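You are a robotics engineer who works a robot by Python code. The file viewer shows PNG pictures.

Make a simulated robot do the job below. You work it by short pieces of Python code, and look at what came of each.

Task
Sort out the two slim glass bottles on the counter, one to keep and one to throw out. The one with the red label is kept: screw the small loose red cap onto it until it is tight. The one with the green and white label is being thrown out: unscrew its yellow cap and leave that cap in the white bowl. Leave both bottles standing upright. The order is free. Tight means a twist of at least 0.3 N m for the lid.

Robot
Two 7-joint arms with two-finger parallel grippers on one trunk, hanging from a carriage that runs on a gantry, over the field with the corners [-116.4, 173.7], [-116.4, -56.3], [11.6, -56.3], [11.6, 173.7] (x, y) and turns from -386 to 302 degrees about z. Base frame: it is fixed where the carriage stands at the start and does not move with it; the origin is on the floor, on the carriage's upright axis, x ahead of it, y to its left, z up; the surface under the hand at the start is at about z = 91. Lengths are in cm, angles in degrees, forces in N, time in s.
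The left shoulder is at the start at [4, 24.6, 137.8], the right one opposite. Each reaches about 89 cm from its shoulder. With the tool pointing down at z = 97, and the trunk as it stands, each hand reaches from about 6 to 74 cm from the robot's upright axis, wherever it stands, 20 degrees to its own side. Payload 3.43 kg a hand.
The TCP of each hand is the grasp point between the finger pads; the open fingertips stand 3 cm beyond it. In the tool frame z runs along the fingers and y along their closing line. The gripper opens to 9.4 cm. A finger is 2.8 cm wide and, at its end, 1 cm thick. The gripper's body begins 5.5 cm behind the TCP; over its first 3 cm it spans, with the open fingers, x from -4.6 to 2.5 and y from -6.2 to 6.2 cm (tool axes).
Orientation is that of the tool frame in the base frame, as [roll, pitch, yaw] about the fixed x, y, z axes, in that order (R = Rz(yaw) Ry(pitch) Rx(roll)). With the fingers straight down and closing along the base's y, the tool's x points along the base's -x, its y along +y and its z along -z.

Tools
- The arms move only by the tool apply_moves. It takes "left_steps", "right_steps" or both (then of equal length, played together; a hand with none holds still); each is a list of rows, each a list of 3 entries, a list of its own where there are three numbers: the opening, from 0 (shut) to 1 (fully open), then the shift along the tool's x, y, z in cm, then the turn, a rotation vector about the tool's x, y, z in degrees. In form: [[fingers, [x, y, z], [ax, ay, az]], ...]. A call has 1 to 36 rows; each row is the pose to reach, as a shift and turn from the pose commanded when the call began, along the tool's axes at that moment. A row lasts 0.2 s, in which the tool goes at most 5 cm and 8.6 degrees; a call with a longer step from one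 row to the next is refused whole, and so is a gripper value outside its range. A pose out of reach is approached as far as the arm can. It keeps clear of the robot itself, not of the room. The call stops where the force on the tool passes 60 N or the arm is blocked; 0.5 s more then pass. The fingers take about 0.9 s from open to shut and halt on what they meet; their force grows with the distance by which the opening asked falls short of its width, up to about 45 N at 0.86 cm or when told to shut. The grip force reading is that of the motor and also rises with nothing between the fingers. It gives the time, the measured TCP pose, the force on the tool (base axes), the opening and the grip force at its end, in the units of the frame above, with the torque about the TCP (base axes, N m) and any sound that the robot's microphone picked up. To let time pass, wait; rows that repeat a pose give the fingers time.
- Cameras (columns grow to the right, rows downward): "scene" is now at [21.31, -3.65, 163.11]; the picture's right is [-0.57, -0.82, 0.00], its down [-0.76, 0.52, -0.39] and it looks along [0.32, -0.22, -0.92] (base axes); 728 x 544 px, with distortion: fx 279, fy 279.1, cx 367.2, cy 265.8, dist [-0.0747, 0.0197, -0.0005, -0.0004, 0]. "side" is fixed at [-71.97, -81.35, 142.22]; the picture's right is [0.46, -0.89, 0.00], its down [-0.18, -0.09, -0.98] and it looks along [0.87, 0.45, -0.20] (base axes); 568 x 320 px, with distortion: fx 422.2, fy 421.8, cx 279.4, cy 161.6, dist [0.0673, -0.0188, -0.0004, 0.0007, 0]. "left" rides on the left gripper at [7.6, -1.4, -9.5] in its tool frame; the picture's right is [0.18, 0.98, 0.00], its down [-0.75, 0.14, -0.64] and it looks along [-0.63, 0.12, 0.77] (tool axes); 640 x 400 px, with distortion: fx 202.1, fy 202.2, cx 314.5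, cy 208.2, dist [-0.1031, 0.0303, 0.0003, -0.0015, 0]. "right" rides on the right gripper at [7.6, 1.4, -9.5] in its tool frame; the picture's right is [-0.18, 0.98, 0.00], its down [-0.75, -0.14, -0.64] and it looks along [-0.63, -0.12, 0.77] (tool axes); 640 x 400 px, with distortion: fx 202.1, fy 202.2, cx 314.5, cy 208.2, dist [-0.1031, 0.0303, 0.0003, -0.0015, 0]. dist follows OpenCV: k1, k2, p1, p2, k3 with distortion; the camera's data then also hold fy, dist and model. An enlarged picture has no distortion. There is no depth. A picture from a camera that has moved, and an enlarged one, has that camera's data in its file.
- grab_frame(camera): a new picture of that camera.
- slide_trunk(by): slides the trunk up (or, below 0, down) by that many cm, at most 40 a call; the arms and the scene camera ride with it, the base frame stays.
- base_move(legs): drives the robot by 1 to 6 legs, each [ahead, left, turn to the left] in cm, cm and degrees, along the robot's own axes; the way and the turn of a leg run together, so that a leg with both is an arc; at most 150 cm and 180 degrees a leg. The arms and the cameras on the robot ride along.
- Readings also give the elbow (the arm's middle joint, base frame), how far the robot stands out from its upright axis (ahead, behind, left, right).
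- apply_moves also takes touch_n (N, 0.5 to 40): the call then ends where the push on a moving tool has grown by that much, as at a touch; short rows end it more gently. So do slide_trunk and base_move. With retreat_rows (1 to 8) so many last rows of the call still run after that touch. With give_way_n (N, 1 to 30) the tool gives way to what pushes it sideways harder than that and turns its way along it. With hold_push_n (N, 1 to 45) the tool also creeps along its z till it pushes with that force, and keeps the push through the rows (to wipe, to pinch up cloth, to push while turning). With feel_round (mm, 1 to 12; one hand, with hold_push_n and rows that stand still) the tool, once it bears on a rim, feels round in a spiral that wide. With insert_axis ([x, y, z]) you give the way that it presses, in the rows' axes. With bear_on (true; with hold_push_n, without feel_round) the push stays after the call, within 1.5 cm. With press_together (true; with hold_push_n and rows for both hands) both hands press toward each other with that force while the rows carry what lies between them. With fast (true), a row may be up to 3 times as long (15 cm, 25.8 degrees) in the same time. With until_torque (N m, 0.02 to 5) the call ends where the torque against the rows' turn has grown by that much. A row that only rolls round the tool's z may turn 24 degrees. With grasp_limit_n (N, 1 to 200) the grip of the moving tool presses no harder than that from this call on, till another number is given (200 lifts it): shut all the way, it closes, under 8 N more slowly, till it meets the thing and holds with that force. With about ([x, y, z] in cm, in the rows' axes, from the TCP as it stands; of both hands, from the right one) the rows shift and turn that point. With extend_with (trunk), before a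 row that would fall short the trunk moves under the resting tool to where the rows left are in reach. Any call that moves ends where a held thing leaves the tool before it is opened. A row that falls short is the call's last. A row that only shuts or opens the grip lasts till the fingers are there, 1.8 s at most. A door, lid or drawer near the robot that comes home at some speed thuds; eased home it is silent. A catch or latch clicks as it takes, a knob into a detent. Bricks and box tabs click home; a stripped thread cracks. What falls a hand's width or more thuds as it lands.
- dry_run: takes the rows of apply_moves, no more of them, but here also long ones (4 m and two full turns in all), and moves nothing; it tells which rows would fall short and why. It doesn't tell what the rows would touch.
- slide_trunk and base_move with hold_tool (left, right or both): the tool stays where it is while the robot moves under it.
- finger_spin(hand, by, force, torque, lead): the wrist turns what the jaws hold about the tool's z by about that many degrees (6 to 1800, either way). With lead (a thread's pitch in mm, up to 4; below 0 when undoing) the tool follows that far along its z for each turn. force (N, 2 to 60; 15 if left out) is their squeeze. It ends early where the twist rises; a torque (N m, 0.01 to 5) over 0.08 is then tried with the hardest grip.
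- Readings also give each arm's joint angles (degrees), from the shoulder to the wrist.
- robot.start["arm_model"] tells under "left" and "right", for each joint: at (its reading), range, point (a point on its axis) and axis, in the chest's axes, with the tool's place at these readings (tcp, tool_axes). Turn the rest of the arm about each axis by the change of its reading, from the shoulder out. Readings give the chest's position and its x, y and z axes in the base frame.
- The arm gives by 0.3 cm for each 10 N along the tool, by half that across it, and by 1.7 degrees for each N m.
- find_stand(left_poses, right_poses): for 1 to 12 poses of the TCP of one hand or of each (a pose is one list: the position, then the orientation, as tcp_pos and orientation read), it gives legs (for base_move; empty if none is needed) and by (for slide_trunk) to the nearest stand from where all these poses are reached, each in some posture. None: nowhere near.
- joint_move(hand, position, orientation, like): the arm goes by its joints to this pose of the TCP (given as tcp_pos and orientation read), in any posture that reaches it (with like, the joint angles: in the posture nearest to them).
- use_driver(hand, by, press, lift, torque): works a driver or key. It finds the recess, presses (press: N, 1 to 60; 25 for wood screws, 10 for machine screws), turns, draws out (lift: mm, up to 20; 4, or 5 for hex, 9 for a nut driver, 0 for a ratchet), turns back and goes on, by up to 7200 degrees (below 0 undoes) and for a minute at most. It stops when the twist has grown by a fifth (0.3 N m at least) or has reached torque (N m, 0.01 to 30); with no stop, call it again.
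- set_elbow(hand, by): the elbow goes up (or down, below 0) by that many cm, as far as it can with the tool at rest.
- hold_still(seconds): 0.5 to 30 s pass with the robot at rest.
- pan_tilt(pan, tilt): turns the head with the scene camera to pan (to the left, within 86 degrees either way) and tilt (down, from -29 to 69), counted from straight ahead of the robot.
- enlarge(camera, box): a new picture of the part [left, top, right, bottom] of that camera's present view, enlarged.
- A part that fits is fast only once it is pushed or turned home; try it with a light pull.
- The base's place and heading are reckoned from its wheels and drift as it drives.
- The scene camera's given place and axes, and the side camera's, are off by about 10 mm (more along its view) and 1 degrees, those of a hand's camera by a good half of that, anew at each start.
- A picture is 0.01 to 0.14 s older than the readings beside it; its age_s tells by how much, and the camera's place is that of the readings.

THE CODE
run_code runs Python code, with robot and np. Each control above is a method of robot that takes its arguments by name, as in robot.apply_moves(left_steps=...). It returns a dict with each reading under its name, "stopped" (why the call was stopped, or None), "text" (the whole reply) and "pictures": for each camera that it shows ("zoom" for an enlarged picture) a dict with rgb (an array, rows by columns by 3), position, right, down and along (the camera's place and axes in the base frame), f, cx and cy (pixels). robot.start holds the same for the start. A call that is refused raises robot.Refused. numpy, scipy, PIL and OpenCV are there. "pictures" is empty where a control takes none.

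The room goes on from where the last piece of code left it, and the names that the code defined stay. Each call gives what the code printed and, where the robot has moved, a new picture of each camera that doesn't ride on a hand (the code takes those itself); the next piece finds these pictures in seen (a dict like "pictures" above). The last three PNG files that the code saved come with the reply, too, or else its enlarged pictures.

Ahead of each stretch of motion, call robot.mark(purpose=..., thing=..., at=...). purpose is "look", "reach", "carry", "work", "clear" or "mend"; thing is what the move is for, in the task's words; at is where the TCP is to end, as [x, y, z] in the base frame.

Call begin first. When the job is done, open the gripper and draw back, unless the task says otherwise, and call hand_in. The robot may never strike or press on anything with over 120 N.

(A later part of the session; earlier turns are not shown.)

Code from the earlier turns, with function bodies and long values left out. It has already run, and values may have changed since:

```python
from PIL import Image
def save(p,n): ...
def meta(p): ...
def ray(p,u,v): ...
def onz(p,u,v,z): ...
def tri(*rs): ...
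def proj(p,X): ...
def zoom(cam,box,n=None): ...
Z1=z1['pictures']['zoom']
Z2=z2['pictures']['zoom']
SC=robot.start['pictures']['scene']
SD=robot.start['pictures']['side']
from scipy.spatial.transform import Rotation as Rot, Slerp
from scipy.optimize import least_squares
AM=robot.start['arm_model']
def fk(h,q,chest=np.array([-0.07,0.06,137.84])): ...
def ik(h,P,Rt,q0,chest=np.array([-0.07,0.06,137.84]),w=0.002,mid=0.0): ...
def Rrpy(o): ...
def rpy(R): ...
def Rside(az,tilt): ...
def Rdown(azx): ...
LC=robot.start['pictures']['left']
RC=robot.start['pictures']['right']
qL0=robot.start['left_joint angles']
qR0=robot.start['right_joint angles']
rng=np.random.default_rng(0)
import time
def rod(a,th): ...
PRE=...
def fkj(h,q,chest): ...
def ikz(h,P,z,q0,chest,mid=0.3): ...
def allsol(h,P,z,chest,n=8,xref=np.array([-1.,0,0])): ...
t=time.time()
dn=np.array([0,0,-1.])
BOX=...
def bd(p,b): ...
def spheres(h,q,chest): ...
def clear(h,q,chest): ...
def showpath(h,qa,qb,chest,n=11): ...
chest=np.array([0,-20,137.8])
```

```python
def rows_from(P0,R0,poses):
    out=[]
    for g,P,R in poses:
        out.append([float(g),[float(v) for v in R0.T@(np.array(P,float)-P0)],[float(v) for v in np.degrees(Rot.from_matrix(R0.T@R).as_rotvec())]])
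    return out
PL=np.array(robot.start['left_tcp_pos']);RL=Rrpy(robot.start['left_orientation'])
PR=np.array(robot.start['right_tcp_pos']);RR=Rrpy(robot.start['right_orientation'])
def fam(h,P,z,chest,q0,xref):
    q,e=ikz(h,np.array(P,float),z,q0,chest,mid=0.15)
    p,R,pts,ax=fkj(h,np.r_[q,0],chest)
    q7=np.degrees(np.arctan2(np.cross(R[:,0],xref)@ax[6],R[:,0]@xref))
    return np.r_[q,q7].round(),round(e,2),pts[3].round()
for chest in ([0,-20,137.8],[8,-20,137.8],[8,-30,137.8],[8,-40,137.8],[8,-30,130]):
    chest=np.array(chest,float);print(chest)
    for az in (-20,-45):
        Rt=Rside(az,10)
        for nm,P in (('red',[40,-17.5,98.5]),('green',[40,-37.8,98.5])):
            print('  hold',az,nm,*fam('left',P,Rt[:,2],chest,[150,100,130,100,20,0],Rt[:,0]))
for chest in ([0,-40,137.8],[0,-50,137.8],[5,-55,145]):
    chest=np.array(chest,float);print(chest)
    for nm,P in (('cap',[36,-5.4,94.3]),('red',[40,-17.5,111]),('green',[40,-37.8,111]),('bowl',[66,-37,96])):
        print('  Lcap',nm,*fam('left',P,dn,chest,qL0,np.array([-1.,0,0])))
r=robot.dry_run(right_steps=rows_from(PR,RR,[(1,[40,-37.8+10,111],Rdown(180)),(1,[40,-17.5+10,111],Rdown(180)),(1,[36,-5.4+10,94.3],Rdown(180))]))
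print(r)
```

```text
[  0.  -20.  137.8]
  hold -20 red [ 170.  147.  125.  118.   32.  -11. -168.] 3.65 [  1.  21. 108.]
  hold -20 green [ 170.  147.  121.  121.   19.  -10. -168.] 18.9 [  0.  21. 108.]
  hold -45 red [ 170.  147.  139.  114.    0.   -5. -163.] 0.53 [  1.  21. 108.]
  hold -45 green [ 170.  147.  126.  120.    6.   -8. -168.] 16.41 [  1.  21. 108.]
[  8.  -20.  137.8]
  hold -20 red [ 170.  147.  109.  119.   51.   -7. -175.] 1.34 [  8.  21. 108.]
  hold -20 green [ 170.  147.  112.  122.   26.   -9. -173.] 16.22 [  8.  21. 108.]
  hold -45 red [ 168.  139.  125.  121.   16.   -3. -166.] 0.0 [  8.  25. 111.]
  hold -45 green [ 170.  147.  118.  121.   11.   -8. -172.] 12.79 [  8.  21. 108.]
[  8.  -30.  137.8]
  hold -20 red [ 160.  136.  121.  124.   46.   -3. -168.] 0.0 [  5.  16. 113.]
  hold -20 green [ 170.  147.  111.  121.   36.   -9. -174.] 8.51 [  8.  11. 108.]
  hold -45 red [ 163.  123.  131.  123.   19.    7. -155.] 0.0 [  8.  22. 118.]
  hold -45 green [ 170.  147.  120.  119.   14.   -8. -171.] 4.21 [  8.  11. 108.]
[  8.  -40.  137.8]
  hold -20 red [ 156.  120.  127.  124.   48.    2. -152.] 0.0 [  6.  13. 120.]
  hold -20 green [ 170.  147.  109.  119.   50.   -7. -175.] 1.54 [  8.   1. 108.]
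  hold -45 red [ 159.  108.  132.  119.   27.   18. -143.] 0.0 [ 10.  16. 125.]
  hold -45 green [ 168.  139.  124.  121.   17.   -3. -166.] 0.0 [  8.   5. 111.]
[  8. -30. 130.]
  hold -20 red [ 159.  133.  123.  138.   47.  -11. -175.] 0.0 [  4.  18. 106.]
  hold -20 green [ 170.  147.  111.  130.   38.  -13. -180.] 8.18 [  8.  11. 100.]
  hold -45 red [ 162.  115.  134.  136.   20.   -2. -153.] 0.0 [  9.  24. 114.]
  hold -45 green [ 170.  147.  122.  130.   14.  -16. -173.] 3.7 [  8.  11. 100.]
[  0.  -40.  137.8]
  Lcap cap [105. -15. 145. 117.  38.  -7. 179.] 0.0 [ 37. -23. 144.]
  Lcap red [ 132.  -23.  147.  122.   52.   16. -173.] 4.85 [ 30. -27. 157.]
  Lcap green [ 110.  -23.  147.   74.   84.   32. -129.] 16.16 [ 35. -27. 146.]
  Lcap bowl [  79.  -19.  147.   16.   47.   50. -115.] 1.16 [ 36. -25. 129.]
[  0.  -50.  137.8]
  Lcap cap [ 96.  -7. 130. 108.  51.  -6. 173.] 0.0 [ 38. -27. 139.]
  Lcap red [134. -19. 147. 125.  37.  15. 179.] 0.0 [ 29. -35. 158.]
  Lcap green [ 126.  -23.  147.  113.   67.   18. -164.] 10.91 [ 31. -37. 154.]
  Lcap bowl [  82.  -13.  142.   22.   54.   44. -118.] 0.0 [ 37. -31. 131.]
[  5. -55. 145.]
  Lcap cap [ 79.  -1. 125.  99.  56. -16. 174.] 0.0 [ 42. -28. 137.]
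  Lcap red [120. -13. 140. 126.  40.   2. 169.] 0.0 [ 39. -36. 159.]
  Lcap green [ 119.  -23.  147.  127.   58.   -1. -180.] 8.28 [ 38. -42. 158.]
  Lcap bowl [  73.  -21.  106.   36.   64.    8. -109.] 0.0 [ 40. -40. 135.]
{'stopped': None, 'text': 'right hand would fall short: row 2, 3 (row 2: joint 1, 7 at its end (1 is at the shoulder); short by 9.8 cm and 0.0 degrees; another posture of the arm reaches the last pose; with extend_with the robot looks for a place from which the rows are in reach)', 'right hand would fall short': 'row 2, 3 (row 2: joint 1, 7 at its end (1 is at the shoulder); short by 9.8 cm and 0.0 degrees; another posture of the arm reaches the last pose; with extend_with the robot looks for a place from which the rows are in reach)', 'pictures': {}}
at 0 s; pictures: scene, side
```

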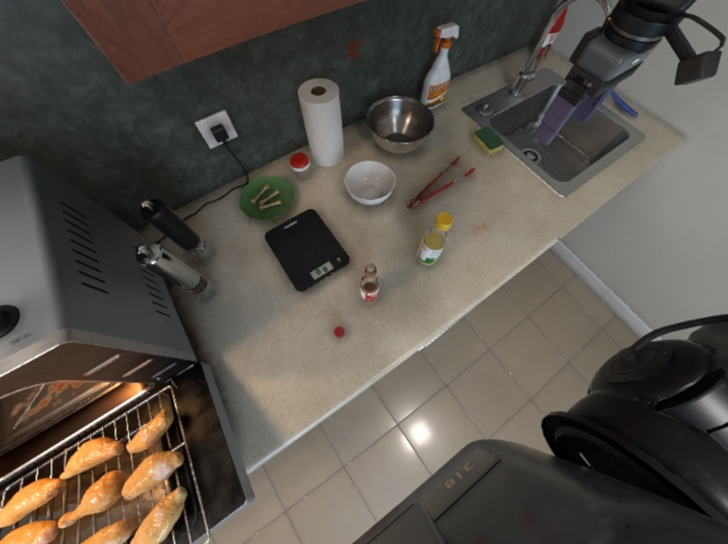

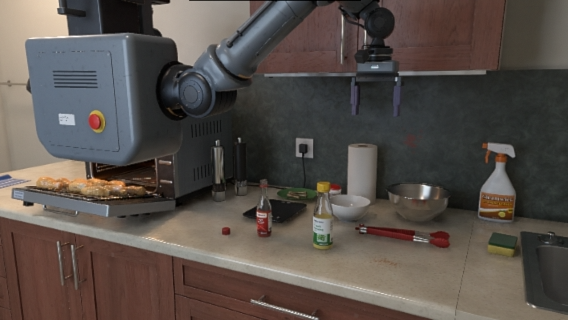

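```python
def Rz(a): return Rot.from_euler('z',a,degrees=True).as_matrix()
class St:
    def __init__(s,c,R): s.c=np.array(c,float);s.R=np.array(R,float)
    def toL(s,P,R=None):
        p=s.R.T@(np.array(P,float)-s.c);return p if R is None else (p,s.R.T@R)
    def fk(s,h,q):
        p,R,pts,ax=fkj(h,np.array(q,float),np.zeros(3));return s.R@p+s.c,s.R@R,pts@s.R.T+s.c
    def sph(s,h,q):
        S=spheres(h,q,np.zeros(3));S[:,:3]=S[:,:3]@s.R.T+s.c;return S
    def clear(s,h,q,skip=()):
        S=s.sph(h,q);d={k:(bd(S[:,:3],b)-S[:,3]).min() for k,b in BOX.items() if k not in skip};k=min(d,key=d.get);return k,round(float(d[k]),1)
    def ik(s,h,P,R,q0):
        p,Rl=s.toL(P,R);q,e=ikz(h,p,Rl[:,2],q0,np.zeros(3),mid=0.15)
        _,R0,pts,ax=fkj(h,np.r_[q,0],np.zeros(3))
        q7=np.degrees(np.arctan2(np.cross(R0[:,0],Rl[:,0])@ax[6],R0[:,0]@Rl[:,0]))
        return np.r_[q,q7],round(float(e),2)
    def show(s,h,qa,qb,n=11):
        qa=np.array(qa,float);qb=np.array(qb,float)
        pa=s.fk(h,qa)[0];pb=s.fk(h,qb)[0];u=(pb-pa)/np.linalg.norm(pb-pa)
        for t in np.linspace(0,1,n):
            q=qa+(qb-qa)*t;p,R,pts=s.fk(h,q)
            print('   ',round(t,1),p.round(),'z',R[:,2],'elb',pts[3].round(),'off',round(np.linalg.norm(np.cross(p-pa,u))),s.clear(h,q))
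def Rtilt(R,az,t): # lean the fingers toward azimuth az by t degrees
    return Rot.from_rotvec(np.radians(t)*np.array([np.sin(np.radians(az)),-np.cos(np.radians(az)),0])).as_matrix()@R
for c,hd in (([0,-20,137.8],0),([0,-23,137.8],10)):
    st=St(c,Rz(hd));print(c,hd)
    q=[115,37,-122,123,-66,9]
    for nm,P,R in (('pre',[40,-38,122],Rdown(180)),('green',[40,-37.8,111],Rdown(180)),('bowl',[66,-37,96],Rtilt(Rdown(180),10,15)),('bowlup',[62,-37,108],Rtilt(Rdown(180),10,15)),('capup',[36,-5.4,118],Rdown(180)),('cap',[36,-5.4,94.3],Rdown(180)),('red',[40,-17.5,111],Rdown(180))):
        q,e=st.ik('right',P,R,q);print('  R',nm,q.round(),e,st.fk('right',q)[2][3].round(),st.clear('right',q,('red','green','counter')))
        if nm=='pre': qpre=q.copy()
    for az in (-30,-45):
      for nm,P in (('red',[40,-17.5,98.5]),('green',[40,-37.8,98.5])):
        for back in (0,9):
            Rt=Rside(az,10);q,e=st.ik('left',np.array(P)-back*Rt[:,2],Rt,[5,20,-60,100,20,-10]);print('  L',az,nm,back,q.round(),e,st.fk('left',q)[2][3].round(),st.clear('left',q,('red','green','counter')))
    st.show('right',qR0,qpre)
```

```text
[0, -20, 137.8] 0
  R pre [ 133.   37. -121.  124.  -68.   26.  173.] 0.0 [ 26. -63. 156.] ('cab', 16.5)
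  R green [ 115.   37. -122.  123.  -66.    9.  173.] 0.0 [ 31. -63. 149.] ('cab', 17.9)
  R bowl [ 77.  19. -96.  54. -60. -10. 123.] 0.0 [ 36. -53. 130.] ('cab', 13.6)
  R bowlup [  98.   27. -111.   80.  -63.   -0.  144.] 0.0 [ 35. -57. 141.] ('cab', 4.5)
  R capup [ 123.  -15. -109.   93.  -61.   30. -160.] 0.0 [ 32. -33. 154.] ('cab', 20.8)
  R cap [  80.  -17. -112.   74.  -69.   -4. -178.] 0.0 [ 35. -32. 131.] ('door', 21.9)
  R red [ 113.    3. -116.  105.  -61.   16. -169.] 0.0 [ 36. -43. 150.] ('cab', 18.7)
  L -30 red 0 [  -1.   33.  -63.  114.   33.  -12. -164.] 0.0 [  5.  21. 108.] ('door', 6.2)
  L -30 red 9 [  -9.   45.  -67.  125.   41.   -7. -168.] 0.0 [  1.  26. 112.] ('door', 9.9)
  L -30 green 0 [   7.    2.  -75.   90.   43.  -15. -174.] 0.0 [  9.   3. 104.] ('door', 16.3)
  L -30 green 9 [ -7.   9. -72. 105.  43. -11. 173.] 0.0 [  1.   7. 104.] ('door', 17.0)
  L -45 red 0 [   5.   41.  -61.  114.   16.   -6. -154.] 0.0 [  8.  25. 111.] ('door', 3.4)
  L -45 red 9 [   1.   57.  -68.  124.   26.   -1. -154.] 0.0 [  5.  31. 117.] ('door', 5.1)
  L -45 green 0 [  14.   11.  -74.   95.   25.  -15. -164.] 0.0 [ 13.   8. 105.] ('door', 10.3)
  L -45 green 9 [   2.   21.  -71.  111.   26.  -15. -173.] 0.0 [  6.  14. 105.] ('door', 7.9)
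    0.0 [ 35. -74. 134.] z [ 0. -0. -1.] elb [  6. -71. 160.] off 0 ('cab', 21.3)
    0.1 [ 33. -75. 130.] z [ 0.06  0.16 -0.99] elb [  2. -74. 154.] off 5 ('cab', 23.5)
    0.2 [ 33. -72. 125.] z [ 0.1   0.32 -0.94] elb [  1. -77. 149.] off 9 ('cab', 24.3)
    0.3 [ 35. -68. 121.] z [ 0.11  0.46 -0.88] elb [  2. -78. 143.] off 11 ('green', 22.5)
    0.4 [ 37. -61. 119.] z [ 0.08  0.56 -0.82] elb [  6. -79. 139.] off 11 ('green', 16.0)
    0.5 [ 40. -54. 118.] z [ 0.01  0.61 -0.79] elb [ 11. -78. 137.] off 9 ('green', 10.2)
    0.6 [ 41. -47. 119.] z [-0.06  0.61 -0.79] elb [ 16. -76. 137.] off 6 ('green', 7.8)
    0.7 [ 41. -41. 120.] z [-0.12  0.53 -0.84] elb [ 21. -74. 139.] off 3 ('green', 4.1)
    0.8 [ 40. -37. 121.] z [-0.13  0.4  -0.91] elb [ 25. -71. 144.] off 1 ('green', 4.3)
    0.9 [ 40. -36. 121.] z [-0.09  0.22 -0.97] elb [ 27. -67. 150.] off 1 ('green', 5.6)
    1.0 [ 40. -38. 122.] z [-0.  0. -1.] elb [ 26. -63. 156.] off 0 ('green', 7.9)
[0, -23, 137.8] 10
  R pre [ 136.   45. -122.  132.  -71.   25. -178.] 0.0 [ 31. -65. 155.] ('cab', 16.5)
  R green [ 116.   45. -122.  130.  -68.    6. -179.] 0.0 [ 36. -64. 148.] ('cab', 17.5)
  R bowl [ 77.  33. -98.  68. -60. -13. 134.] 0.0 [ 40. -57. 131.] ('cab', 13.1)
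  R bowlup [ 100.   39. -113.   91.  -64.   -4.  152.] 0.0 [ 39. -60. 142.] ('cab', 4.1)
  R capup [ 122.   -9. -111.   95.  -61.   29. -154.] 0.0 [ 35. -33. 154.] ('cab', 20.7)
  R cap [  82.  -12. -113.   77.  -67.   -3. -170.] 0.0 [ 38. -31. 132.] ('cab', 18.9)
  R red [ 114.    9. -117.  109.  -61.   15. -161.] 0.0 [ 40. -44. 150.] ('cab', 15.7)
  L -30 red 0 [   4.   33.  -63.  111.   22.  -11. -161.] 0.0 [  0.  18. 108.] ('door', 11.1)
  L -30 red 9 [  -2.   46.  -69.  123.   31.   -8. -162.] 0.0 [ -4.  24. 112.] ('door', 12.9)
  L -30 green 0 [   9.    3.  -78.   90.   36.  -16. -172.] 0.0 [  6.   2. 104.] ('door', 18.4)
  L -30 green 9 [ -4.  12. -75. 107.  36. -13. 177.] 0.0 [ -2.   6. 104.] ('door', 19.9)
  L -45 red 0 [   7.   37.  -57.  110.    1.   -3. -154.] 0.0 [  2.  21. 109.] ('door', 8.1)
  L -45 red 9 [   4.   54.  -62.  120.   10.    2. -151.] 0.0 [ -2.  28. 116.] ('door', 7.6)
  L -45 green 0 [  15.   10.  -75.   94.   16.  -14. -163.] 0.0 [  9.   6. 105.] ('door', 13.2)
  L -45 green 9 [   4.   22.  -70.  110.   14.  -14. -170.] 0.0 [  1.  12. 105.] ('door', 13.0)
    0.0 [ 44. -70. 134.] z [ 0. -0. -1.] elb [ 14. -72. 160.] off 0 ('cab', 11.9)
    0.1 [ 42. -71. 130.] z [ 0.03  0.15 -0.99] elb [ 11. -76. 155.] off 5 ('cab', 13.4)
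    0.2 [ 41. -69. 125.] z [ 0.04  0.3  -0.95] elb [ 10. -78. 149.] off 8 ('cab', 14.8)
    0.3 [ 41. -65. 122.] z [ 0.02  0.43 -0.9 ] elb [ 11. -80. 144.] off 10 ('cab', 15.8)
    0.4 [ 42. -58. 119.] z [-0.02  0.52 -0.85] elb [ 14. -80. 140.] off 10 ('green', 14.5)
    0.5 [ 43. -51. 119.] z [-0.08  0.56 -0.82] elb [ 19. -79. 138.] off 8 ('green', 8.8)
    0.6 [ 43. -45. 119.] z [-0.14  0.55 -0.83] elb [ 23. -77. 138.] off 6 ('green', 6.2)
    0.7 [ 42. -40. 120.] z [-0.18  0.47 -0.86] elb [ 27. -75. 140.] off 3 ('green', 5.1)
    0.8 [ 41. -37. 121.] z [-0.17  0.35 -0.92] elb [ 31. -72. 144.] off 1 ('green', 6.5)
    0.9 [ 40. -36. 121.] z [-0.11  0.19 -0.98] elb [ 32. -68. 149.] off 0 ('green', 6.3)
    1.0 [ 40. -38. 122.] z [-0.  0. -1.] elb [ 31. -65. 155.] off 0 ('green', 7.9)
at 0 s; pictures: none, as the robot has not moved
```

```python
from scipy.optimize import minimize
st=St([0,-23,137.8],Rz(10))
BL=np.array([b[0] for b in BOX.values()],float);BH=np.array([b[1] for b in BOX.values()],float)
def clr(S):
    d=np.linalg.norm(np.maximum(0,np.maximum(BL[:,None]-S[None,:,:3],S[None,:,:3]-BH[:,None])),axis=-1)-S[:,3]
    return d.min(1)
Rg=Rside(-50,10);Ppre=np.array([40,-37.8,98.5])-10*Rg[:,2]
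qe,_=st.ik('left',Ppre,Rg,[5,20,-60,100,20,-10]);print(qe)
rgL=PRE['left'][3]
def pathq(x,n=8):
    Q=[np.array(qL0)]+list(x.reshape(-1,7))+[qe]
    return [[a+(b-a)*t for t in np.linspace(0,1,n+1)] for a,b in zip(Q[:-1],Q[1:])]
def cost(x):
    c=0
    for seg in pathq(x):
        Ss=[st.sph('left',q) for q in seg]
        P=np.array([(S[-1,:3]+S[-2,:3]+S[-3,:3]+S[-4,:3])/4 for S in Ss]);W=np.array([S[17,:3] for S in Ss]);C=np.array([S[21,:3] for S in Ss])
        c+=np.linalg.norm(np.diff(P,axis=0),axis=1).sum()+0.5*np.linalg.norm(np.diff(W,axis=0),axis=1).sum()+0.5*np.linalg.norm(np.diff(C,axis=0),axis=1).sum()
        c+=0.02*np.linalg.norm(seg[-1]-seg[0])
        for S in Ss[1:]: c+=0.5*(np.maximum(0,8-clr(S))**2).sum()
    return c
t=time.time();res=[]
for x0 in ([70,-20,0,60,0,-80,-100],[80,-20,60,60,70,-40,-120],[60,-10,0,40,0,-60,-160]):
    s=minimize(cost,np.array(x0,float),method='L-BFGS-B',bounds=[(a+5,b-5) for a,b in rgL],options=dict(maxiter=25,eps=0.05));res.append(s);print(s.fun,s.x.round(),time.time()-t)
s=min(res,key=lambda s:s.fun);st.show('left',qL0,s.x);st.show('left',s.x,qe)
```

```text
[   4.98   24.91  -67.02  111.77    5.88  -12.25 -165.8 ]
415.8853424330452 [ 78. -14.  31.  60.  18. -85. -88.] 2.8157060146331787
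338.5199653237282 [ 112.  -14.   66.   34.   79.   31. -142.] 4.479825973510742
516.5957997261623 [  58.  -18.   19.   37.  -26.  -57. -140.] 6.170760154724121
    0.0 [ 47.  23. 136.] z [-0. -0. -1.] elb [ 25.   2. 160.] off 0 ('oven', 2.5)
    0.1 [ 48.  26. 138.] z [ 0.02  0.1  -0.99] elb [ 26.   2. 159.] off 2 ('oven', 4.6)
    0.2 [ 48.  29. 139.] z [ 0.04  0.21 -0.98] elb [ 27.   3. 159.] off 3 ('oven', 5.0)
    0.3 [ 49.  31. 141.] z [ 0.05  0.32 -0.95] elb [ 27.   3. 158.] off 5 ('oven', 6.4)
    0.4 [ 50.  32. 143.] z [ 0.05  0.42 -0.91] elb [ 28.   3. 157.] off 5 ('oven', 8.0)
    0.5 [ 51.  33. 145.] z [ 0.06  0.52 -0.85] elb [ 28.   2. 156.] off 6 ('oven', 9.7)
    0.6 [ 52.  34. 147.] z [ 0.06  0.61 -0.79] elb [ 29.   2. 155.] off 5 ('oven', 11.2)
    0.7 [ 54.  34. 149.] z [ 0.07  0.69 -0.72] elb [ 29.   2. 154.] off 5 ('oven', 12.7)
    0.8 [ 55.  34. 151.] z [ 0.08  0.76 -0.65] elb [ 30.   2. 154.] off 3 ('cab', 13.5)
    0.9 [ 57.  33. 152.] z [ 0.09  0.82 -0.57] elb [ 30.   2. 153.] off 2 ('cab', 10.6)
    1.0 [ 59.  32. 153.] z [ 0.11  0.87 -0.49] elb [ 31.   2. 152.] off 0 ('cab', 7.7)
    0.0 [ 59.  32. 153.] z [ 0.11  0.87 -0.49] elb [ 31.   2. 152.] off 0 ('cab', 7.7)
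    0.1 [ 56.  40. 151.] z [-0.02  0.94 -0.33] elb [ 33.   4. 146.] off 8 ('cab', 11.6)
    0.2 [ 53.  45. 152.] z [-0.09  0.99 -0.09] elb [ 33.   6. 141.] off 12 ('cab', 14.3)
    0.3 [ 52.  46. 155.] z [-0.08  0.98  0.18] elb [ 33.   8. 135.] off 12 ('oven', 12.6)
    0.4 [ 55.  43. 157.] z [0.04 0.89 0.45] elb [ 32.   9. 129.] off 8 ('oven', 8.8)
    0.5 [ 60.  34. 156.] z [0.27 0.72 0.65] elb [ 29.  10. 123.] off 1 ('oven', 7.6)
    0.6 [ 65.  23. 150.] z [0.54 0.46 0.7 ] elb [ 25.  11. 118.] off 10 ('oven', 7.8)
    0.7 [ 67.   9. 139.] z [0.79 0.15 0.6 ] elb [ 21.  12. 113.] off 17 ('cab', 0.5)
    0.8 [ 64.  -6. 124.] z [ 0.91 -0.18  0.36] elb [ 15.  13. 109.] off 19 ('door', 6.5)
    0.9 [ 52. -20. 110.] z [ 0.86 -0.5   0.07] elb [  8.  13. 107.] off 13 ('red', -3.7)
    1.0 [ 34. -30. 100.] z [ 0.63 -0.75 -0.17] elb [  2.  14. 106.] off 0 ('red', 3.0)
at 0 s; pictures: none, as the robot has not moved
```

```python
from scipy.sparse import lil_matrix
def fkb(h,Q,st):
    A,Pn,at,rg=PRE[h];n=len(Q);R=np.tile(np.eye(3),(n,1,1));t=np.zeros((n,3));pts=np.zeros((n,7,3))
    for i in range(7):
        pts[:,i]=R@Pn[i]+t
        Ri=Rot.from_rotvec(np.radians(Q[:,i]-at[i])[:,None]*A[i]).as_matrix()
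        t=np.einsum('nij,nj->ni',R,Pn[i]-Ri@Pn[i])+t;R=R@Ri
    p=R@np.array(AM[h]['tcp'])+t
    return p@st.R.T+st.c,st.R@R@np.array(AM[h]['tool_axes']).T,pts@st.R.T+st.c
LOC=np.array([[0,0,-14],[-1,3.5,-9],[-1,-3.5,-9],[8.5,0,-11],[0,5.2,2],[0,-5.2,2],[0,5.2,-2],[0,-5.2,-2]]);LR=np.array([4,4,4,4,1.4,1.4,1.5,1.5])
def sphb(p,R,pts):
    s=np.linspace(0,1,5)[None,:,None]
    C=np.concatenate([pts[:,[1]]*(1-s)+pts[:,[3]]*s,pts[:,[3]]*(1-s)+pts[:,[4]]*s,pts[:,[5]],p[:,None]+np.einsum('nij,kj->nki',R,LOC)],1)
    return C,np.r_[[6]*5,[5]*5,5,LR]
def clrb(C,r):
    d=np.maximum(BL[:,None,None]-C[None],C[None]-BH[:,None,None])
    return np.linalg.norm(np.maximum(0,d),axis=-1)+np.minimum(d.max(-1),0)-r
def trajopt(h,Qi,st,marg=8):
    N=len(Qi);rg=PRE[h][3]
    mg=np.minimum(marg,3+1.5*np.minimum(np.arange(N),np.arange(N)[::-1]))
    def res(x):
        Q=np.vstack([Qi[0],x.reshape(-1,7),Qi[-1]]);p,R,pts=fkb(h,Q,st);C,r=sphb(p,R,pts)
        c=np.maximum(0,mg[None,:,None]-clrb(C,r)).max(0)
        return np.r_[np.diff(p,axis=0).ravel(),12*np.diff(R,axis=0).ravel(),0.12*np.diff(Q,axis=0).ravel(),1.5*c.ravel()]
    lo=np.tile(rg[:,0]+4,N-2);hi=np.tile(rg[:,1]-4,N-2)
    s=least_squares(res,np.clip(Qi[1:-1].ravel(),lo+.1,hi-.1),bounds=(lo,hi),max_nfev=35,diff_step=None)
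    return np.vstack([Qi[0],s.x.reshape(-1,7),Qi[-1]]),s.cost
def lin(qs,n):
    qs=np.array(qs,float);t=np.linspace(0,len(qs)-1,n);return np.stack([np.interp(t,np.arange(len(qs)),qs[:,j]) for j in range(7)],1)
def showQ(h,Q,st):
    p,R,pts=fkb(h,Q,st);C,r=sphb(p,R,pts);c=clrb(C,r).min(2)
    for i in range(len(Q)): print(i,Q[i].round(),p[i].round(),'z',R[i,:,2],'x',R[i,:,0],'el',pts[i,3].round(),list(BOX)[c[:,i].argmin()],c[:,i].min().round(1))
t=time.time();outs=[]
for via in ([70,-15,10,50,0,-80,-60],[80,-15,40,40,40,-50,-140]):
    Q,c=trajopt('left',lin([qL0,via,qe],17),st);outs.append((c,Q));print(c,time.time()-t)
c,QL=min(outs,key=lambda a:a[0]);showQ('left',QL,st)
```

```text
576.1564312638325 1.9178457260131836
755.212008428219 3.787081480026245
0 [ 134.  -11.  122.   75.   84.   47. -144.] [ 47.  23. 136.] z [-0. -0. -1.] x [-0.98 -0.17  0.  ] el [ 25.   2. 160.] oven 2.5
1 [ 129.  -16.  112.   71.   80.   33. -151.] [ 52.  24. 138.] z [ 0.18  0.15 -0.97] x [-0.98 -0.03 -0.19] el [ 27.  -0. 158.] oven 5.0
2 [ 121.  -19.   98.   64.   80.   16. -154.] [ 58.  25. 140.] z [ 0.36  0.24 -0.9 ] x [-0.93  0.14 -0.34] el [ 29.  -1. 155.] oven 6.2
3 [ 111.  -19.   80.   57.   80.   -5. -154.] [ 63.  26. 141.] z [ 0.53  0.3  -0.79] x [-0.84  0.33 -0.44] el [ 31.  -1. 150.] oven 6.9
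4 [  94.  -19.   46.   60.   80.  -35. -150.] [ 66.  25. 142.] z [ 0.67  0.35 -0.65] x [-0.72  0.52 -0.46] el [ 33.  -1. 142.] oven 7.0
5 [  72.  -19.   18.   80.   80.  -53. -149.] [ 65.  21. 141.] z [ 0.77  0.4  -0.5 ] x [-0.61  0.69 -0.39] el [ 33.  -3. 131.] oven 7.1
6 [  56.  -19.    4.   98.   78.  -56. -153.] [ 62.  17. 138.] z [ 0.82  0.42 -0.38] x [-0.53  0.81 -0.24] el [ 29.  -4. 122.] oven 7.8
7 [  41.  -16.   -8.  111.   74.  -57. -154.] [ 58.  13. 135.] z [ 0.87  0.4  -0.28] x [-0.43  0.9  -0.08] el [ 25.  -3. 115.] oven 8.0
8 [  28.  -11.  -19.  122.   67.  -56. -153.] [ 55.   8. 132.] z [ 0.92  0.35 -0.2 ] x [-0.33  0.94  0.1 ] el [ 19.  -2. 110.] cab 7.4
9 [  17.   -5.  -29.  130.   60.  -52. -152.] [ 52.   3. 130.] z [ 0.96  0.25 -0.12] x [-0.21  0.93  0.31] el [ 13.  -0. 107.] cab 8.0
10 [   9.    2.  -37.  135.   53.  -47. -152.] [ 48.  -2. 128.] z [ 0.99  0.13 -0.06] x [-0.08  0.86  0.5 ] el [  7.   3. 105.] cab 12.2
11 [   3.    9.  -44.  138.   45.  -41. -154.] [ 45.  -8. 125.] z [ 1.   -0.02 -0.02] x [0.03 0.74 0.67] el [  3.   6. 104.] red 11.9
12 [  -1.   16.  -50.  139.   38.  -36. -158.] [ 42. -13. 123.] z [ 0.98 -0.19 -0.01] x [0.11 0.58 0.81] el [  0.   9. 105.] red 8.9
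13 [  -2.   20.  -56.  139.   31.  -32. -163.] [ 39. -18. 120.] z [ 0.93 -0.36 -0.01] x [0.16 0.38 0.91] el [ -1.  11. 105.] red 7.1
14 [  -2.   23.  -61.  135.   24.  -28. -167.] [ 36. -23. 117.] z [ 0.85 -0.52 -0.03] x [0.14 0.18 0.97] el [ -2.  13. 106.] red 4.9
15 [  -1.   24.  -65.  125.   16.  -20. -168.] [ 33. -29. 109.] z [ 0.75 -0.66 -0.1 ] x [0.15 0.02 0.99] el [ -1.  13. 106.] red 2.5
16 [   5.   25.  -67.  112.    6.  -12. -166.] [ 34. -30. 100.] z [ 0.63 -0.75 -0.17] x [ 0.11 -0.13  0.98] el [  2.  14. 106.] red 3.0
at 0 s; pictures: none, as the robot has not moved
```

```python
st0=St(robot.start['chest position'],np.array(robot.start['chest axes']).T)
def emu(poses):
    out=[]
    for g,P,R in poses:
        p,Rl=st.toL(P,R);out.append((g,st0.R@p+st0.c,st0.R@Rl))
    return out
def dryL(poses): 
    try: return robot.dry_run(left_steps=rows_from(PL,RL,emu(poses)))['text']
    except robot.Refused as e: return 'REF '+str(e)
def dryR(poses): 
    try: return robot.dry_run(right_steps=rows_from(PR,RR,emu(poses)))['text']
    except robot.Refused as e: return 'REF '+str(e)
p,R,_=fkb('left',lin(QL,33),st)
print(dryL([(1,p[i],R[i]) for i in range(1,33)]))
print(dryL([(1,[35,5,130],Rdown(120)),(1,[30,-5,120],Rtilt(Rdown(30),-30,30)),(1,Ppre,Rg)]))
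print(dryL([(1,[45,20,140],Rtilt(Rdown(180),10,50)),(1,p[16],R[16]),(1,p[24],R[24]),(1,Ppre,Rg)]))
seqR=[(1,[40,-38,122],Rdown(200)),(1,[40,-38,111],Rdown(200)),(1,[40,-38,118],Rdown(90)),(1,[66,-37,96],Rtilt(Rdown(120),10,15)),(1,[50,-25,120],Rdown(150)),(1,[36,-5.4,94.3],Rdown(160)),(1,[40,-17.5,111],Rdown(160))]
print(dryR(seqR))
```

```text
left hand would fall short: row 8, 9, 10, 11, 12, 13, 14, 15, 16, 17, 18, 19, 20, 21, 22, 23, 24, 25, 26, 27, 28, 29, 30, 31, 32 (row 8: joint 2, 7 at its end (1 is at the shoulder); short by 0.8 cm and 2.0 degrees; another posture of the arm reaches the last pose; with extend_with the robot looks for a place from which the rows are in reach)
left hand would fall short: row 1, 2, 3 (row 1: the arm would meet the robot's body; short by 17.8 cm and 55.0 degrees; another posture of the arm reaches the last pose; with extend_with the robot looks for a place from which the rows are in reach)
left hand would fall short: row 1, 2, 3, 4 (row 1: the arm would meet the robot's body; short by 4.2 cm and 39.0 degrees; another posture of the arm reaches the last pose; with extend_with the robot looks for a place from which the rows are in reach)
right hand would fall short: row 3, 4, 5, 6, 7 (row 3: joint 1, 7 at its end (1 is at the shoulder); short by 6.2 cm and 98.0 degrees; another posture of the arm reaches the last pose; with extend_with the robot looks for a place from which the rows are in reach)
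at 0 s; pictures: scene, side
```

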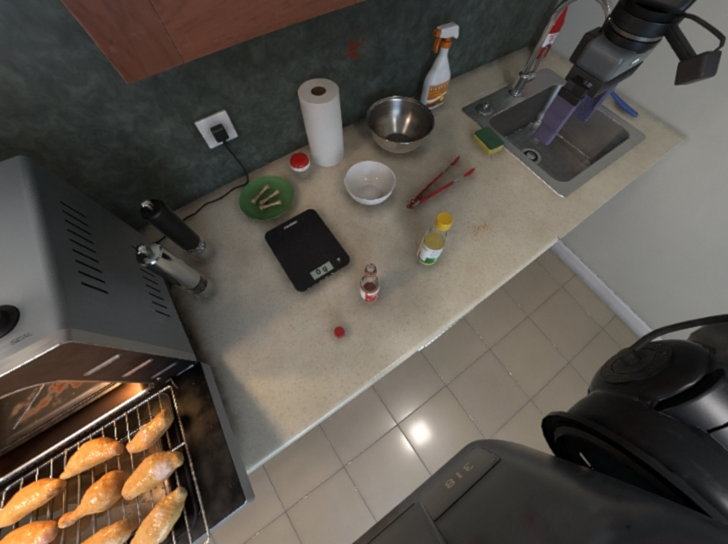

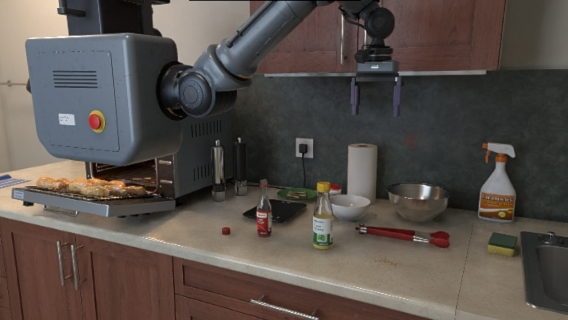

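```python
def segcost(x,st,verbose=False):
    Q=lin([qL0,x],21);p,R,pts=fkb('left',Q,st);C,r=sphb(p,R,pts);c=clrb(C,r).min((0,2))
    mg=np.minimum(9,c[0]+0.9*np.arange(21))
    u=p[-1]-p[0];L=np.linalg.norm(u);u/=L;tt=np.clip((p-p[0])@u,0,L);off=np.linalg.norm(p-p[0]-tt[:,None]*u,axis=1).max()
    sink=min(p[0,2],p[-1,2])-p[:,2].min()
    ln=np.linalg.norm(np.diff(p,axis=0),axis=1).sum();rot=np.degrees(Rot.from_matrix(R[1:]@R[:-1].transpose(0,2,1)).magnitude().sum())
    togo=np.linalg.norm(p[-1]-[28,-20,108]);rtogo=np.degrees(Rot.from_matrix(R[-1]@Rg.T).magnitude())
    if verbose: print('len',ln,'rot',rot,'togo',togo,rtogo,'off',off,'sink',sink)
    return ln+togo+0.15*(rot+rtogo)+2*(np.maximum(0,mg-c)**2).sum()+3*max(0,off-14)**2+3*max(0,sink-2)**2
t=time.time();res=[]
bnds=[(a+5,b-5) for a,b in rgL];bnds[2]=(-100,-15);bnds[1]=(-10,100)
for k in range(14):
    x0=np.array([20,0,-30,110,50,-70,-120])+rng.normal(size=7)*[20,10,15,20,30,25,40]
    s=minimize(segcost,np.clip(x0,*np.array(bnds).T),args=(st,),method='L-BFGS-B',bounds=bnds,options=dict(maxiter=60,eps=0.01));res.append(s)
res.sort(key=lambda s:s.fun)
for s in res[:6]: print(round(s.fun),s.x.round())
segcost(res[0].x,st,True);showQ('left',lin([qL0,res[0].x],13),st);print(time.time()-t)
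```

```text
169 [103.   7. -15.  14.  79. -59. -24.]
171 [  91.    5.  -15.   11.   79.  -19. -111.]
711 [  22.  -10.  -52.  103.   79.  -18. -101.]
711 [  22.  -10.  -52.  103.   79.  -17. -101.]
711 [  22.  -10.  -52.  104.   79.  -19. -101.]
712 [  22.  -10.  -52.  102.   79.  -16. -106.]
len 53.40243767363299 rot 99.99135513907397 togo 79.48277521238447 137.8382646755882 off 14.201639506380499 sink 0.0
0 [ 134.  -11.  122.   75.   84.   47. -144.] [ 47.  23. 136.] z [-0. -0. -1.] x [-0.98 -0.17  0.  ] el [ 25.   2. 160.] oven 2.5
1 [ 132.  -10.  110.   70.   83.   38. -134.] [ 48.  29. 139.] z [ 0.13  0.12 -0.98] x [-0.9  -0.41 -0.17] el [ 26.   4. 159.] oven 5.8
2 [ 129.   -8.   99.   65.   83.   29. -124.] [ 48.  35. 144.] z [ 0.24  0.27 -0.93] x [-0.75 -0.56 -0.35] el [ 26.   5. 159.] oven 10.0
3 [ 126.   -7.   88.   60.   83.   20. -114.] [ 49.  39. 148.] z [ 0.32  0.41 -0.86] x [-0.59 -0.63 -0.51] el [ 27.   6. 158.] oven 15.0
4 [ 124.   -5.   76.   55.   82.   12. -104.] [ 49.  41. 153.] z [ 0.37  0.53 -0.76] x [-0.43 -0.63 -0.65] el [ 27.   7. 157.] oven 20.0
5 [121.  -4.  65.  50.  82.   3. -94.] [ 50.  43. 157.] z [ 0.41  0.63 -0.67] x [-0.3  -0.6  -0.74] el [ 28.   7. 157.] oven 24.1
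6 [119.  -2.  53.  45.  81.  -6. -84.] [ 51.  43. 160.] z [ 0.43  0.69 -0.58] x [-0.2  -0.55 -0.81] el [ 28.   8. 156.] cab 25.1
7 [116.  -1.  42.  40.  81. -15. -74.] [ 53.  42. 162.] z [ 0.45  0.73 -0.51] x [-0.14 -0.51 -0.85] el [ 28.   9. 155.] cab 22.0
8 [113.   1.  31.  35.  81. -23. -64.] [ 55.  41. 162.] z [ 0.45  0.75 -0.48] x [-0.11 -0.49 -0.87] el [ 29.   9. 154.] cab 18.5
9 [111.   2.  19.  30.  80. -32. -54.] [ 57.  40. 161.] z [ 0.44  0.76 -0.48] x [-0.1  -0.49 -0.87] el [ 29.  10. 153.] cab 15.2
10 [108.   4.   8.  24.  80. -41. -44.] [ 59.  39. 158.] z [ 0.4   0.77 -0.5 ] x [-0.1  -0.5  -0.86] el [ 30.  10. 151.] cab 12.7
11 [105.   5.  -4.  19.  79. -50. -34.] [ 60.  39. 154.] z [ 0.33  0.78 -0.54] x [-0.09 -0.54 -0.84] el [ 30.  10. 150.] cab 11.3
12 [103.   7. -15.  14.  79. -59. -24.] [ 60.  40. 150.] z [ 0.23  0.79 -0.58] x [-0.07 -0.58 -0.81] el [ 31.  11. 148.] cab 11.3
9.981971263885498
at 0 s; pictures: none, as the robot has not moved
```

```python
cands={}
for q3m in (35,10):
    res=[];bnds=[(a+5,b-5) for a,b in rgL];bnds[2]=(-100,q3m);bnds[1]=(-13,100)
    for k in range(8):
        x0=np.array([90,-10,10,50,70,-50,-100])+rng.normal(size=7)*[15,3,10,20,10,25,30]
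        s=minimize(segcost,np.clip(x0,*np.array(bnds).T),args=(st,),method='L-BFGS-B',bounds=bnds,options=dict(maxiter=80,eps=0.01));res.append(s)
    res.sort(key=lambda s:s.fun)
    for s in res[:4]: print(round(s.fun),s.x.round())
    cands[q3m]=res[0].x
    segcost(res[0].x,st,True);showQ('left',lin([qL0,res[0].x],7),st)
```

```text
139 [ 99.  -6.  35.  32.  79. -41. -55.]
139 [100.  -6.  35.  32.  79. -41. -54.]
139 [100.  -6.  35.  31.  79. -39. -52.]
139 [ 99.  -7.  35.  34.  79. -51. -54.]
len 36.65802956564183 rot 72.0834711717895 togo 72.05335281541093 128.48361863570415 off 11.857583663337222 sink 0.0
0 [ 134.  -11.  122.   75.   84.   47. -144.] [ 47.  23. 136.] z [-0. -0. -1.] x [-0.98 -0.17  0.  ] el [ 25.   2. 160.] oven 2.5
1 [ 128.  -10.  107.   68.   83.   32. -129.] [ 50.  30. 139.] z [ 0.19  0.15 -0.97] x [-0.86 -0.46 -0.23] el [ 27.   4. 158.] oven 5.3
2 [ 123.   -9.   93.   61.   82.   18. -114.] [ 53.  34. 143.] z [ 0.33  0.31 -0.89] x [-0.66 -0.6  -0.45] el [ 28.   4. 156.] oven 9.5
3 [117.  -9.  78.  53.  81.   3. -99.] [ 56.  36. 146.] z [ 0.44  0.42 -0.79] x [-0.49 -0.63 -0.61] el [ 30.   5. 154.] oven 13.0
4 [111.  -8.  64.  46.  81. -11. -85.] [ 60.  36. 148.] z [ 0.53  0.47 -0.71] x [-0.38 -0.62 -0.69] el [ 31.   6. 151.] oven 14.7
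5 [105.  -7.  49.  39.  80. -26. -70.] [ 64.  33. 147.] z [ 0.58  0.45 -0.68] x [-0.34 -0.63 -0.7 ] el [ 32.   6. 149.] oven 13.5
6 [ 99.  -6.  35.  32.  79. -41. -55.] [ 68.  29. 143.] z [ 0.57  0.39 -0.73] x [-0.37 -0.67 -0.65] el [ 32.   6. 146.] oven 8.9
151 [  99.   17.   10.   26.   79. -110.    4.]
151 [  98.   17.   10.   27.   79. -109.   15.]
152 [ 94.   3.  10.  28.  79. -48. -42.]
152 [ 94.   3.  10.  28.  79. -48. -42.]
len 47.36173960156708 rot 148.92462429918712 togo 72.65561138669287 57.91649414644326 off 14.087890500520775 sink 0.0
0 [ 134.  -11.  122.   75.   84.   47. -144.] [ 47.  23. 136.] z [-0. -0. -1.] x [-0.98 -0.17  0.  ] el [ 25.   2. 160.] oven 2.5
1 [ 128.   -6.  103.   67.   83.   21. -119.] [ 51.  33. 141.] z [ 0.37  0.12 -0.92] x [-0.68 -0.64 -0.36] el [ 27.   6. 158.] oven 6.8
2 [122.  -2.  84.  59.  82.  -6. -95.] [ 53.  40. 148.] z [ 0.62  0.27 -0.74] x [-0.25 -0.82 -0.51] el [ 27.   9. 156.] oven 12.5
3 [117.   3.  66.  50.  81. -32. -70.] [ 56.  43. 154.] z [ 0.78  0.29 -0.56] x [ 0.   -0.89 -0.46] el [ 28.  12. 154.] oven 17.6
4 [111.   8.  47.  42.  81. -58. -45.] [ 58.  41. 156.] z [ 0.85  0.18 -0.5 ] x [ 0.04 -0.96 -0.27] el [ 28.  14. 152.] oven 18.9
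5 [105.  12.  29.  34.  80. -84. -21.] [ 60.  37. 152.] z [ 0.82 -0.03 -0.58] x [-0.01 -1.    0.04] el [ 29.  16. 149.] oven 15.3
6 [  99.   17.   10.   26.   79. -110.    4.] [ 60.  34. 145.] z [ 0.65 -0.25 -0.72] x [ 0.11 -0.9   0.41] el [ 29.  18. 146.] oven 8.9
at 0 s; pictures: none, as the robot has not moved
```

```python
R0z=zoom('right',[350,20,570,160])
robot.mark(purpose='reach',thing='bottle with the green and white label',at=[44,-68,134])
r=robot.base_move(legs=[[-2,-21,10]]);print(r['text'])
```

```text
time_s: 1.9
left_tcp_pos: [46.82, 24.6, 135.92]
left_orientation: [-179.9, 0.1, -170.2]
left_contact_force: [-0.4, -0.4, 0.3]
left_ft_torque: [0.05, 0.02, 0.05]
left_finger_gap: 9.41
left_grip_force: 0.1
left_joint angles: [134.2, -11.3, 121.7, 75.1, 83.7, 46.7, -143.9]
left_elbow: [24.87, 3.89, 160.0]
right_tcp_pos: [43.56, -68.16, 134.07]
right_orientation: [-179.9, 0.0, -170.4]
right_contact_force: [0.4, 0.1, -0.2]
right_ft_torque: [-0.02, -0.01, -0.03]
right_finger_gap: 9.37
right_grip_force: 0.0
right_joint angles: [3.8, 129.6, -1.1, 102.4, -83.6, 39.2, 102.9]
right_elbow: [13.92, -70.34, 159.41]
trunk travel left (down, up): [-61.1, 17.0]
robot x, y, heading: [-0.08, -21.27, 9.7]
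stands out: [59.5, 9.4, 47.1, 59.8]
chest position: [-0.15, -21.39, 137.78]
chest axes: [[0.9857, 0.1685, 0.0], [-0.1685, 0.9857, -0.0001], [0.0, 0.0001, 1.0]]
head pan, tilt: [-34.5, 66.8]
at 2 s; pictures: scene, side, 016_zoom.png
```

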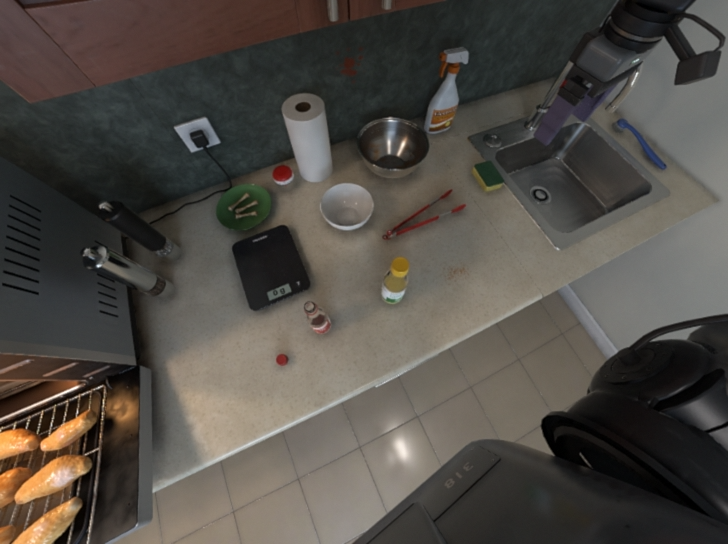

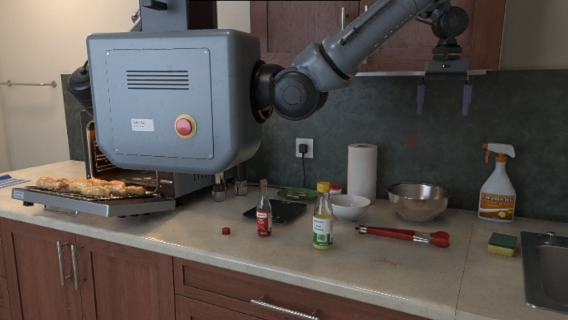

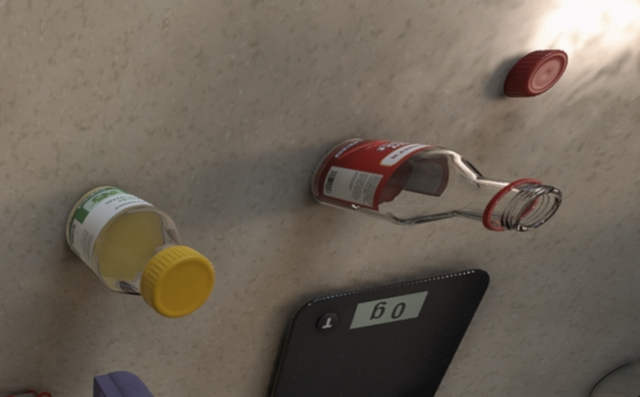

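```python
last=r
def cur(h,r=None):
    r=r or last
    return np.array(r[h+'_tcp_pos'],float),Rrpy(r[h+'_orientation'])
def stnow(): return St(last['chest position'],np.array(last['chest axes']).T)
st=stnow();print(st.fk('left',last['left_joint angles'])[0],st.fk('right',last['right_joint angles'])[0])
r1=r
SC1=seen['scene']
Z3=zoom('scene',[255,175,455,375],'a.png')
R1=robot.grab_frame(camera='right')['pictures']['right'];L1=robot.grab_frame(camera='left')['pictures']['left']
Image.fromarray(np.vstack([L1['rgb'],R1['rgb']]).astype(np.uint8)).save('b.png')
H4=zoom('side',[380,45,510,125],'c.png')
print(Z3['rgb'].shape,meta(Z3))
```

```text
[ 46.84  24.54 135.88] [ 43.59 -68.29 133.98]
(543, 728, 3) {'position': array([ 21.46, -21.36, 163.11]), 'right': array([-0.42, -0.91,  0.  ]), 'down': array([-0.83,  0.39, -0.39]), 'along': array([ 0.36, -0.17, -0.92]), 'f': 741.7, 'cx': 397.4, 'cy': 245.6, 'age_s': 0.045}
at 2 s; pictures: a.png, b.png, c.png
```

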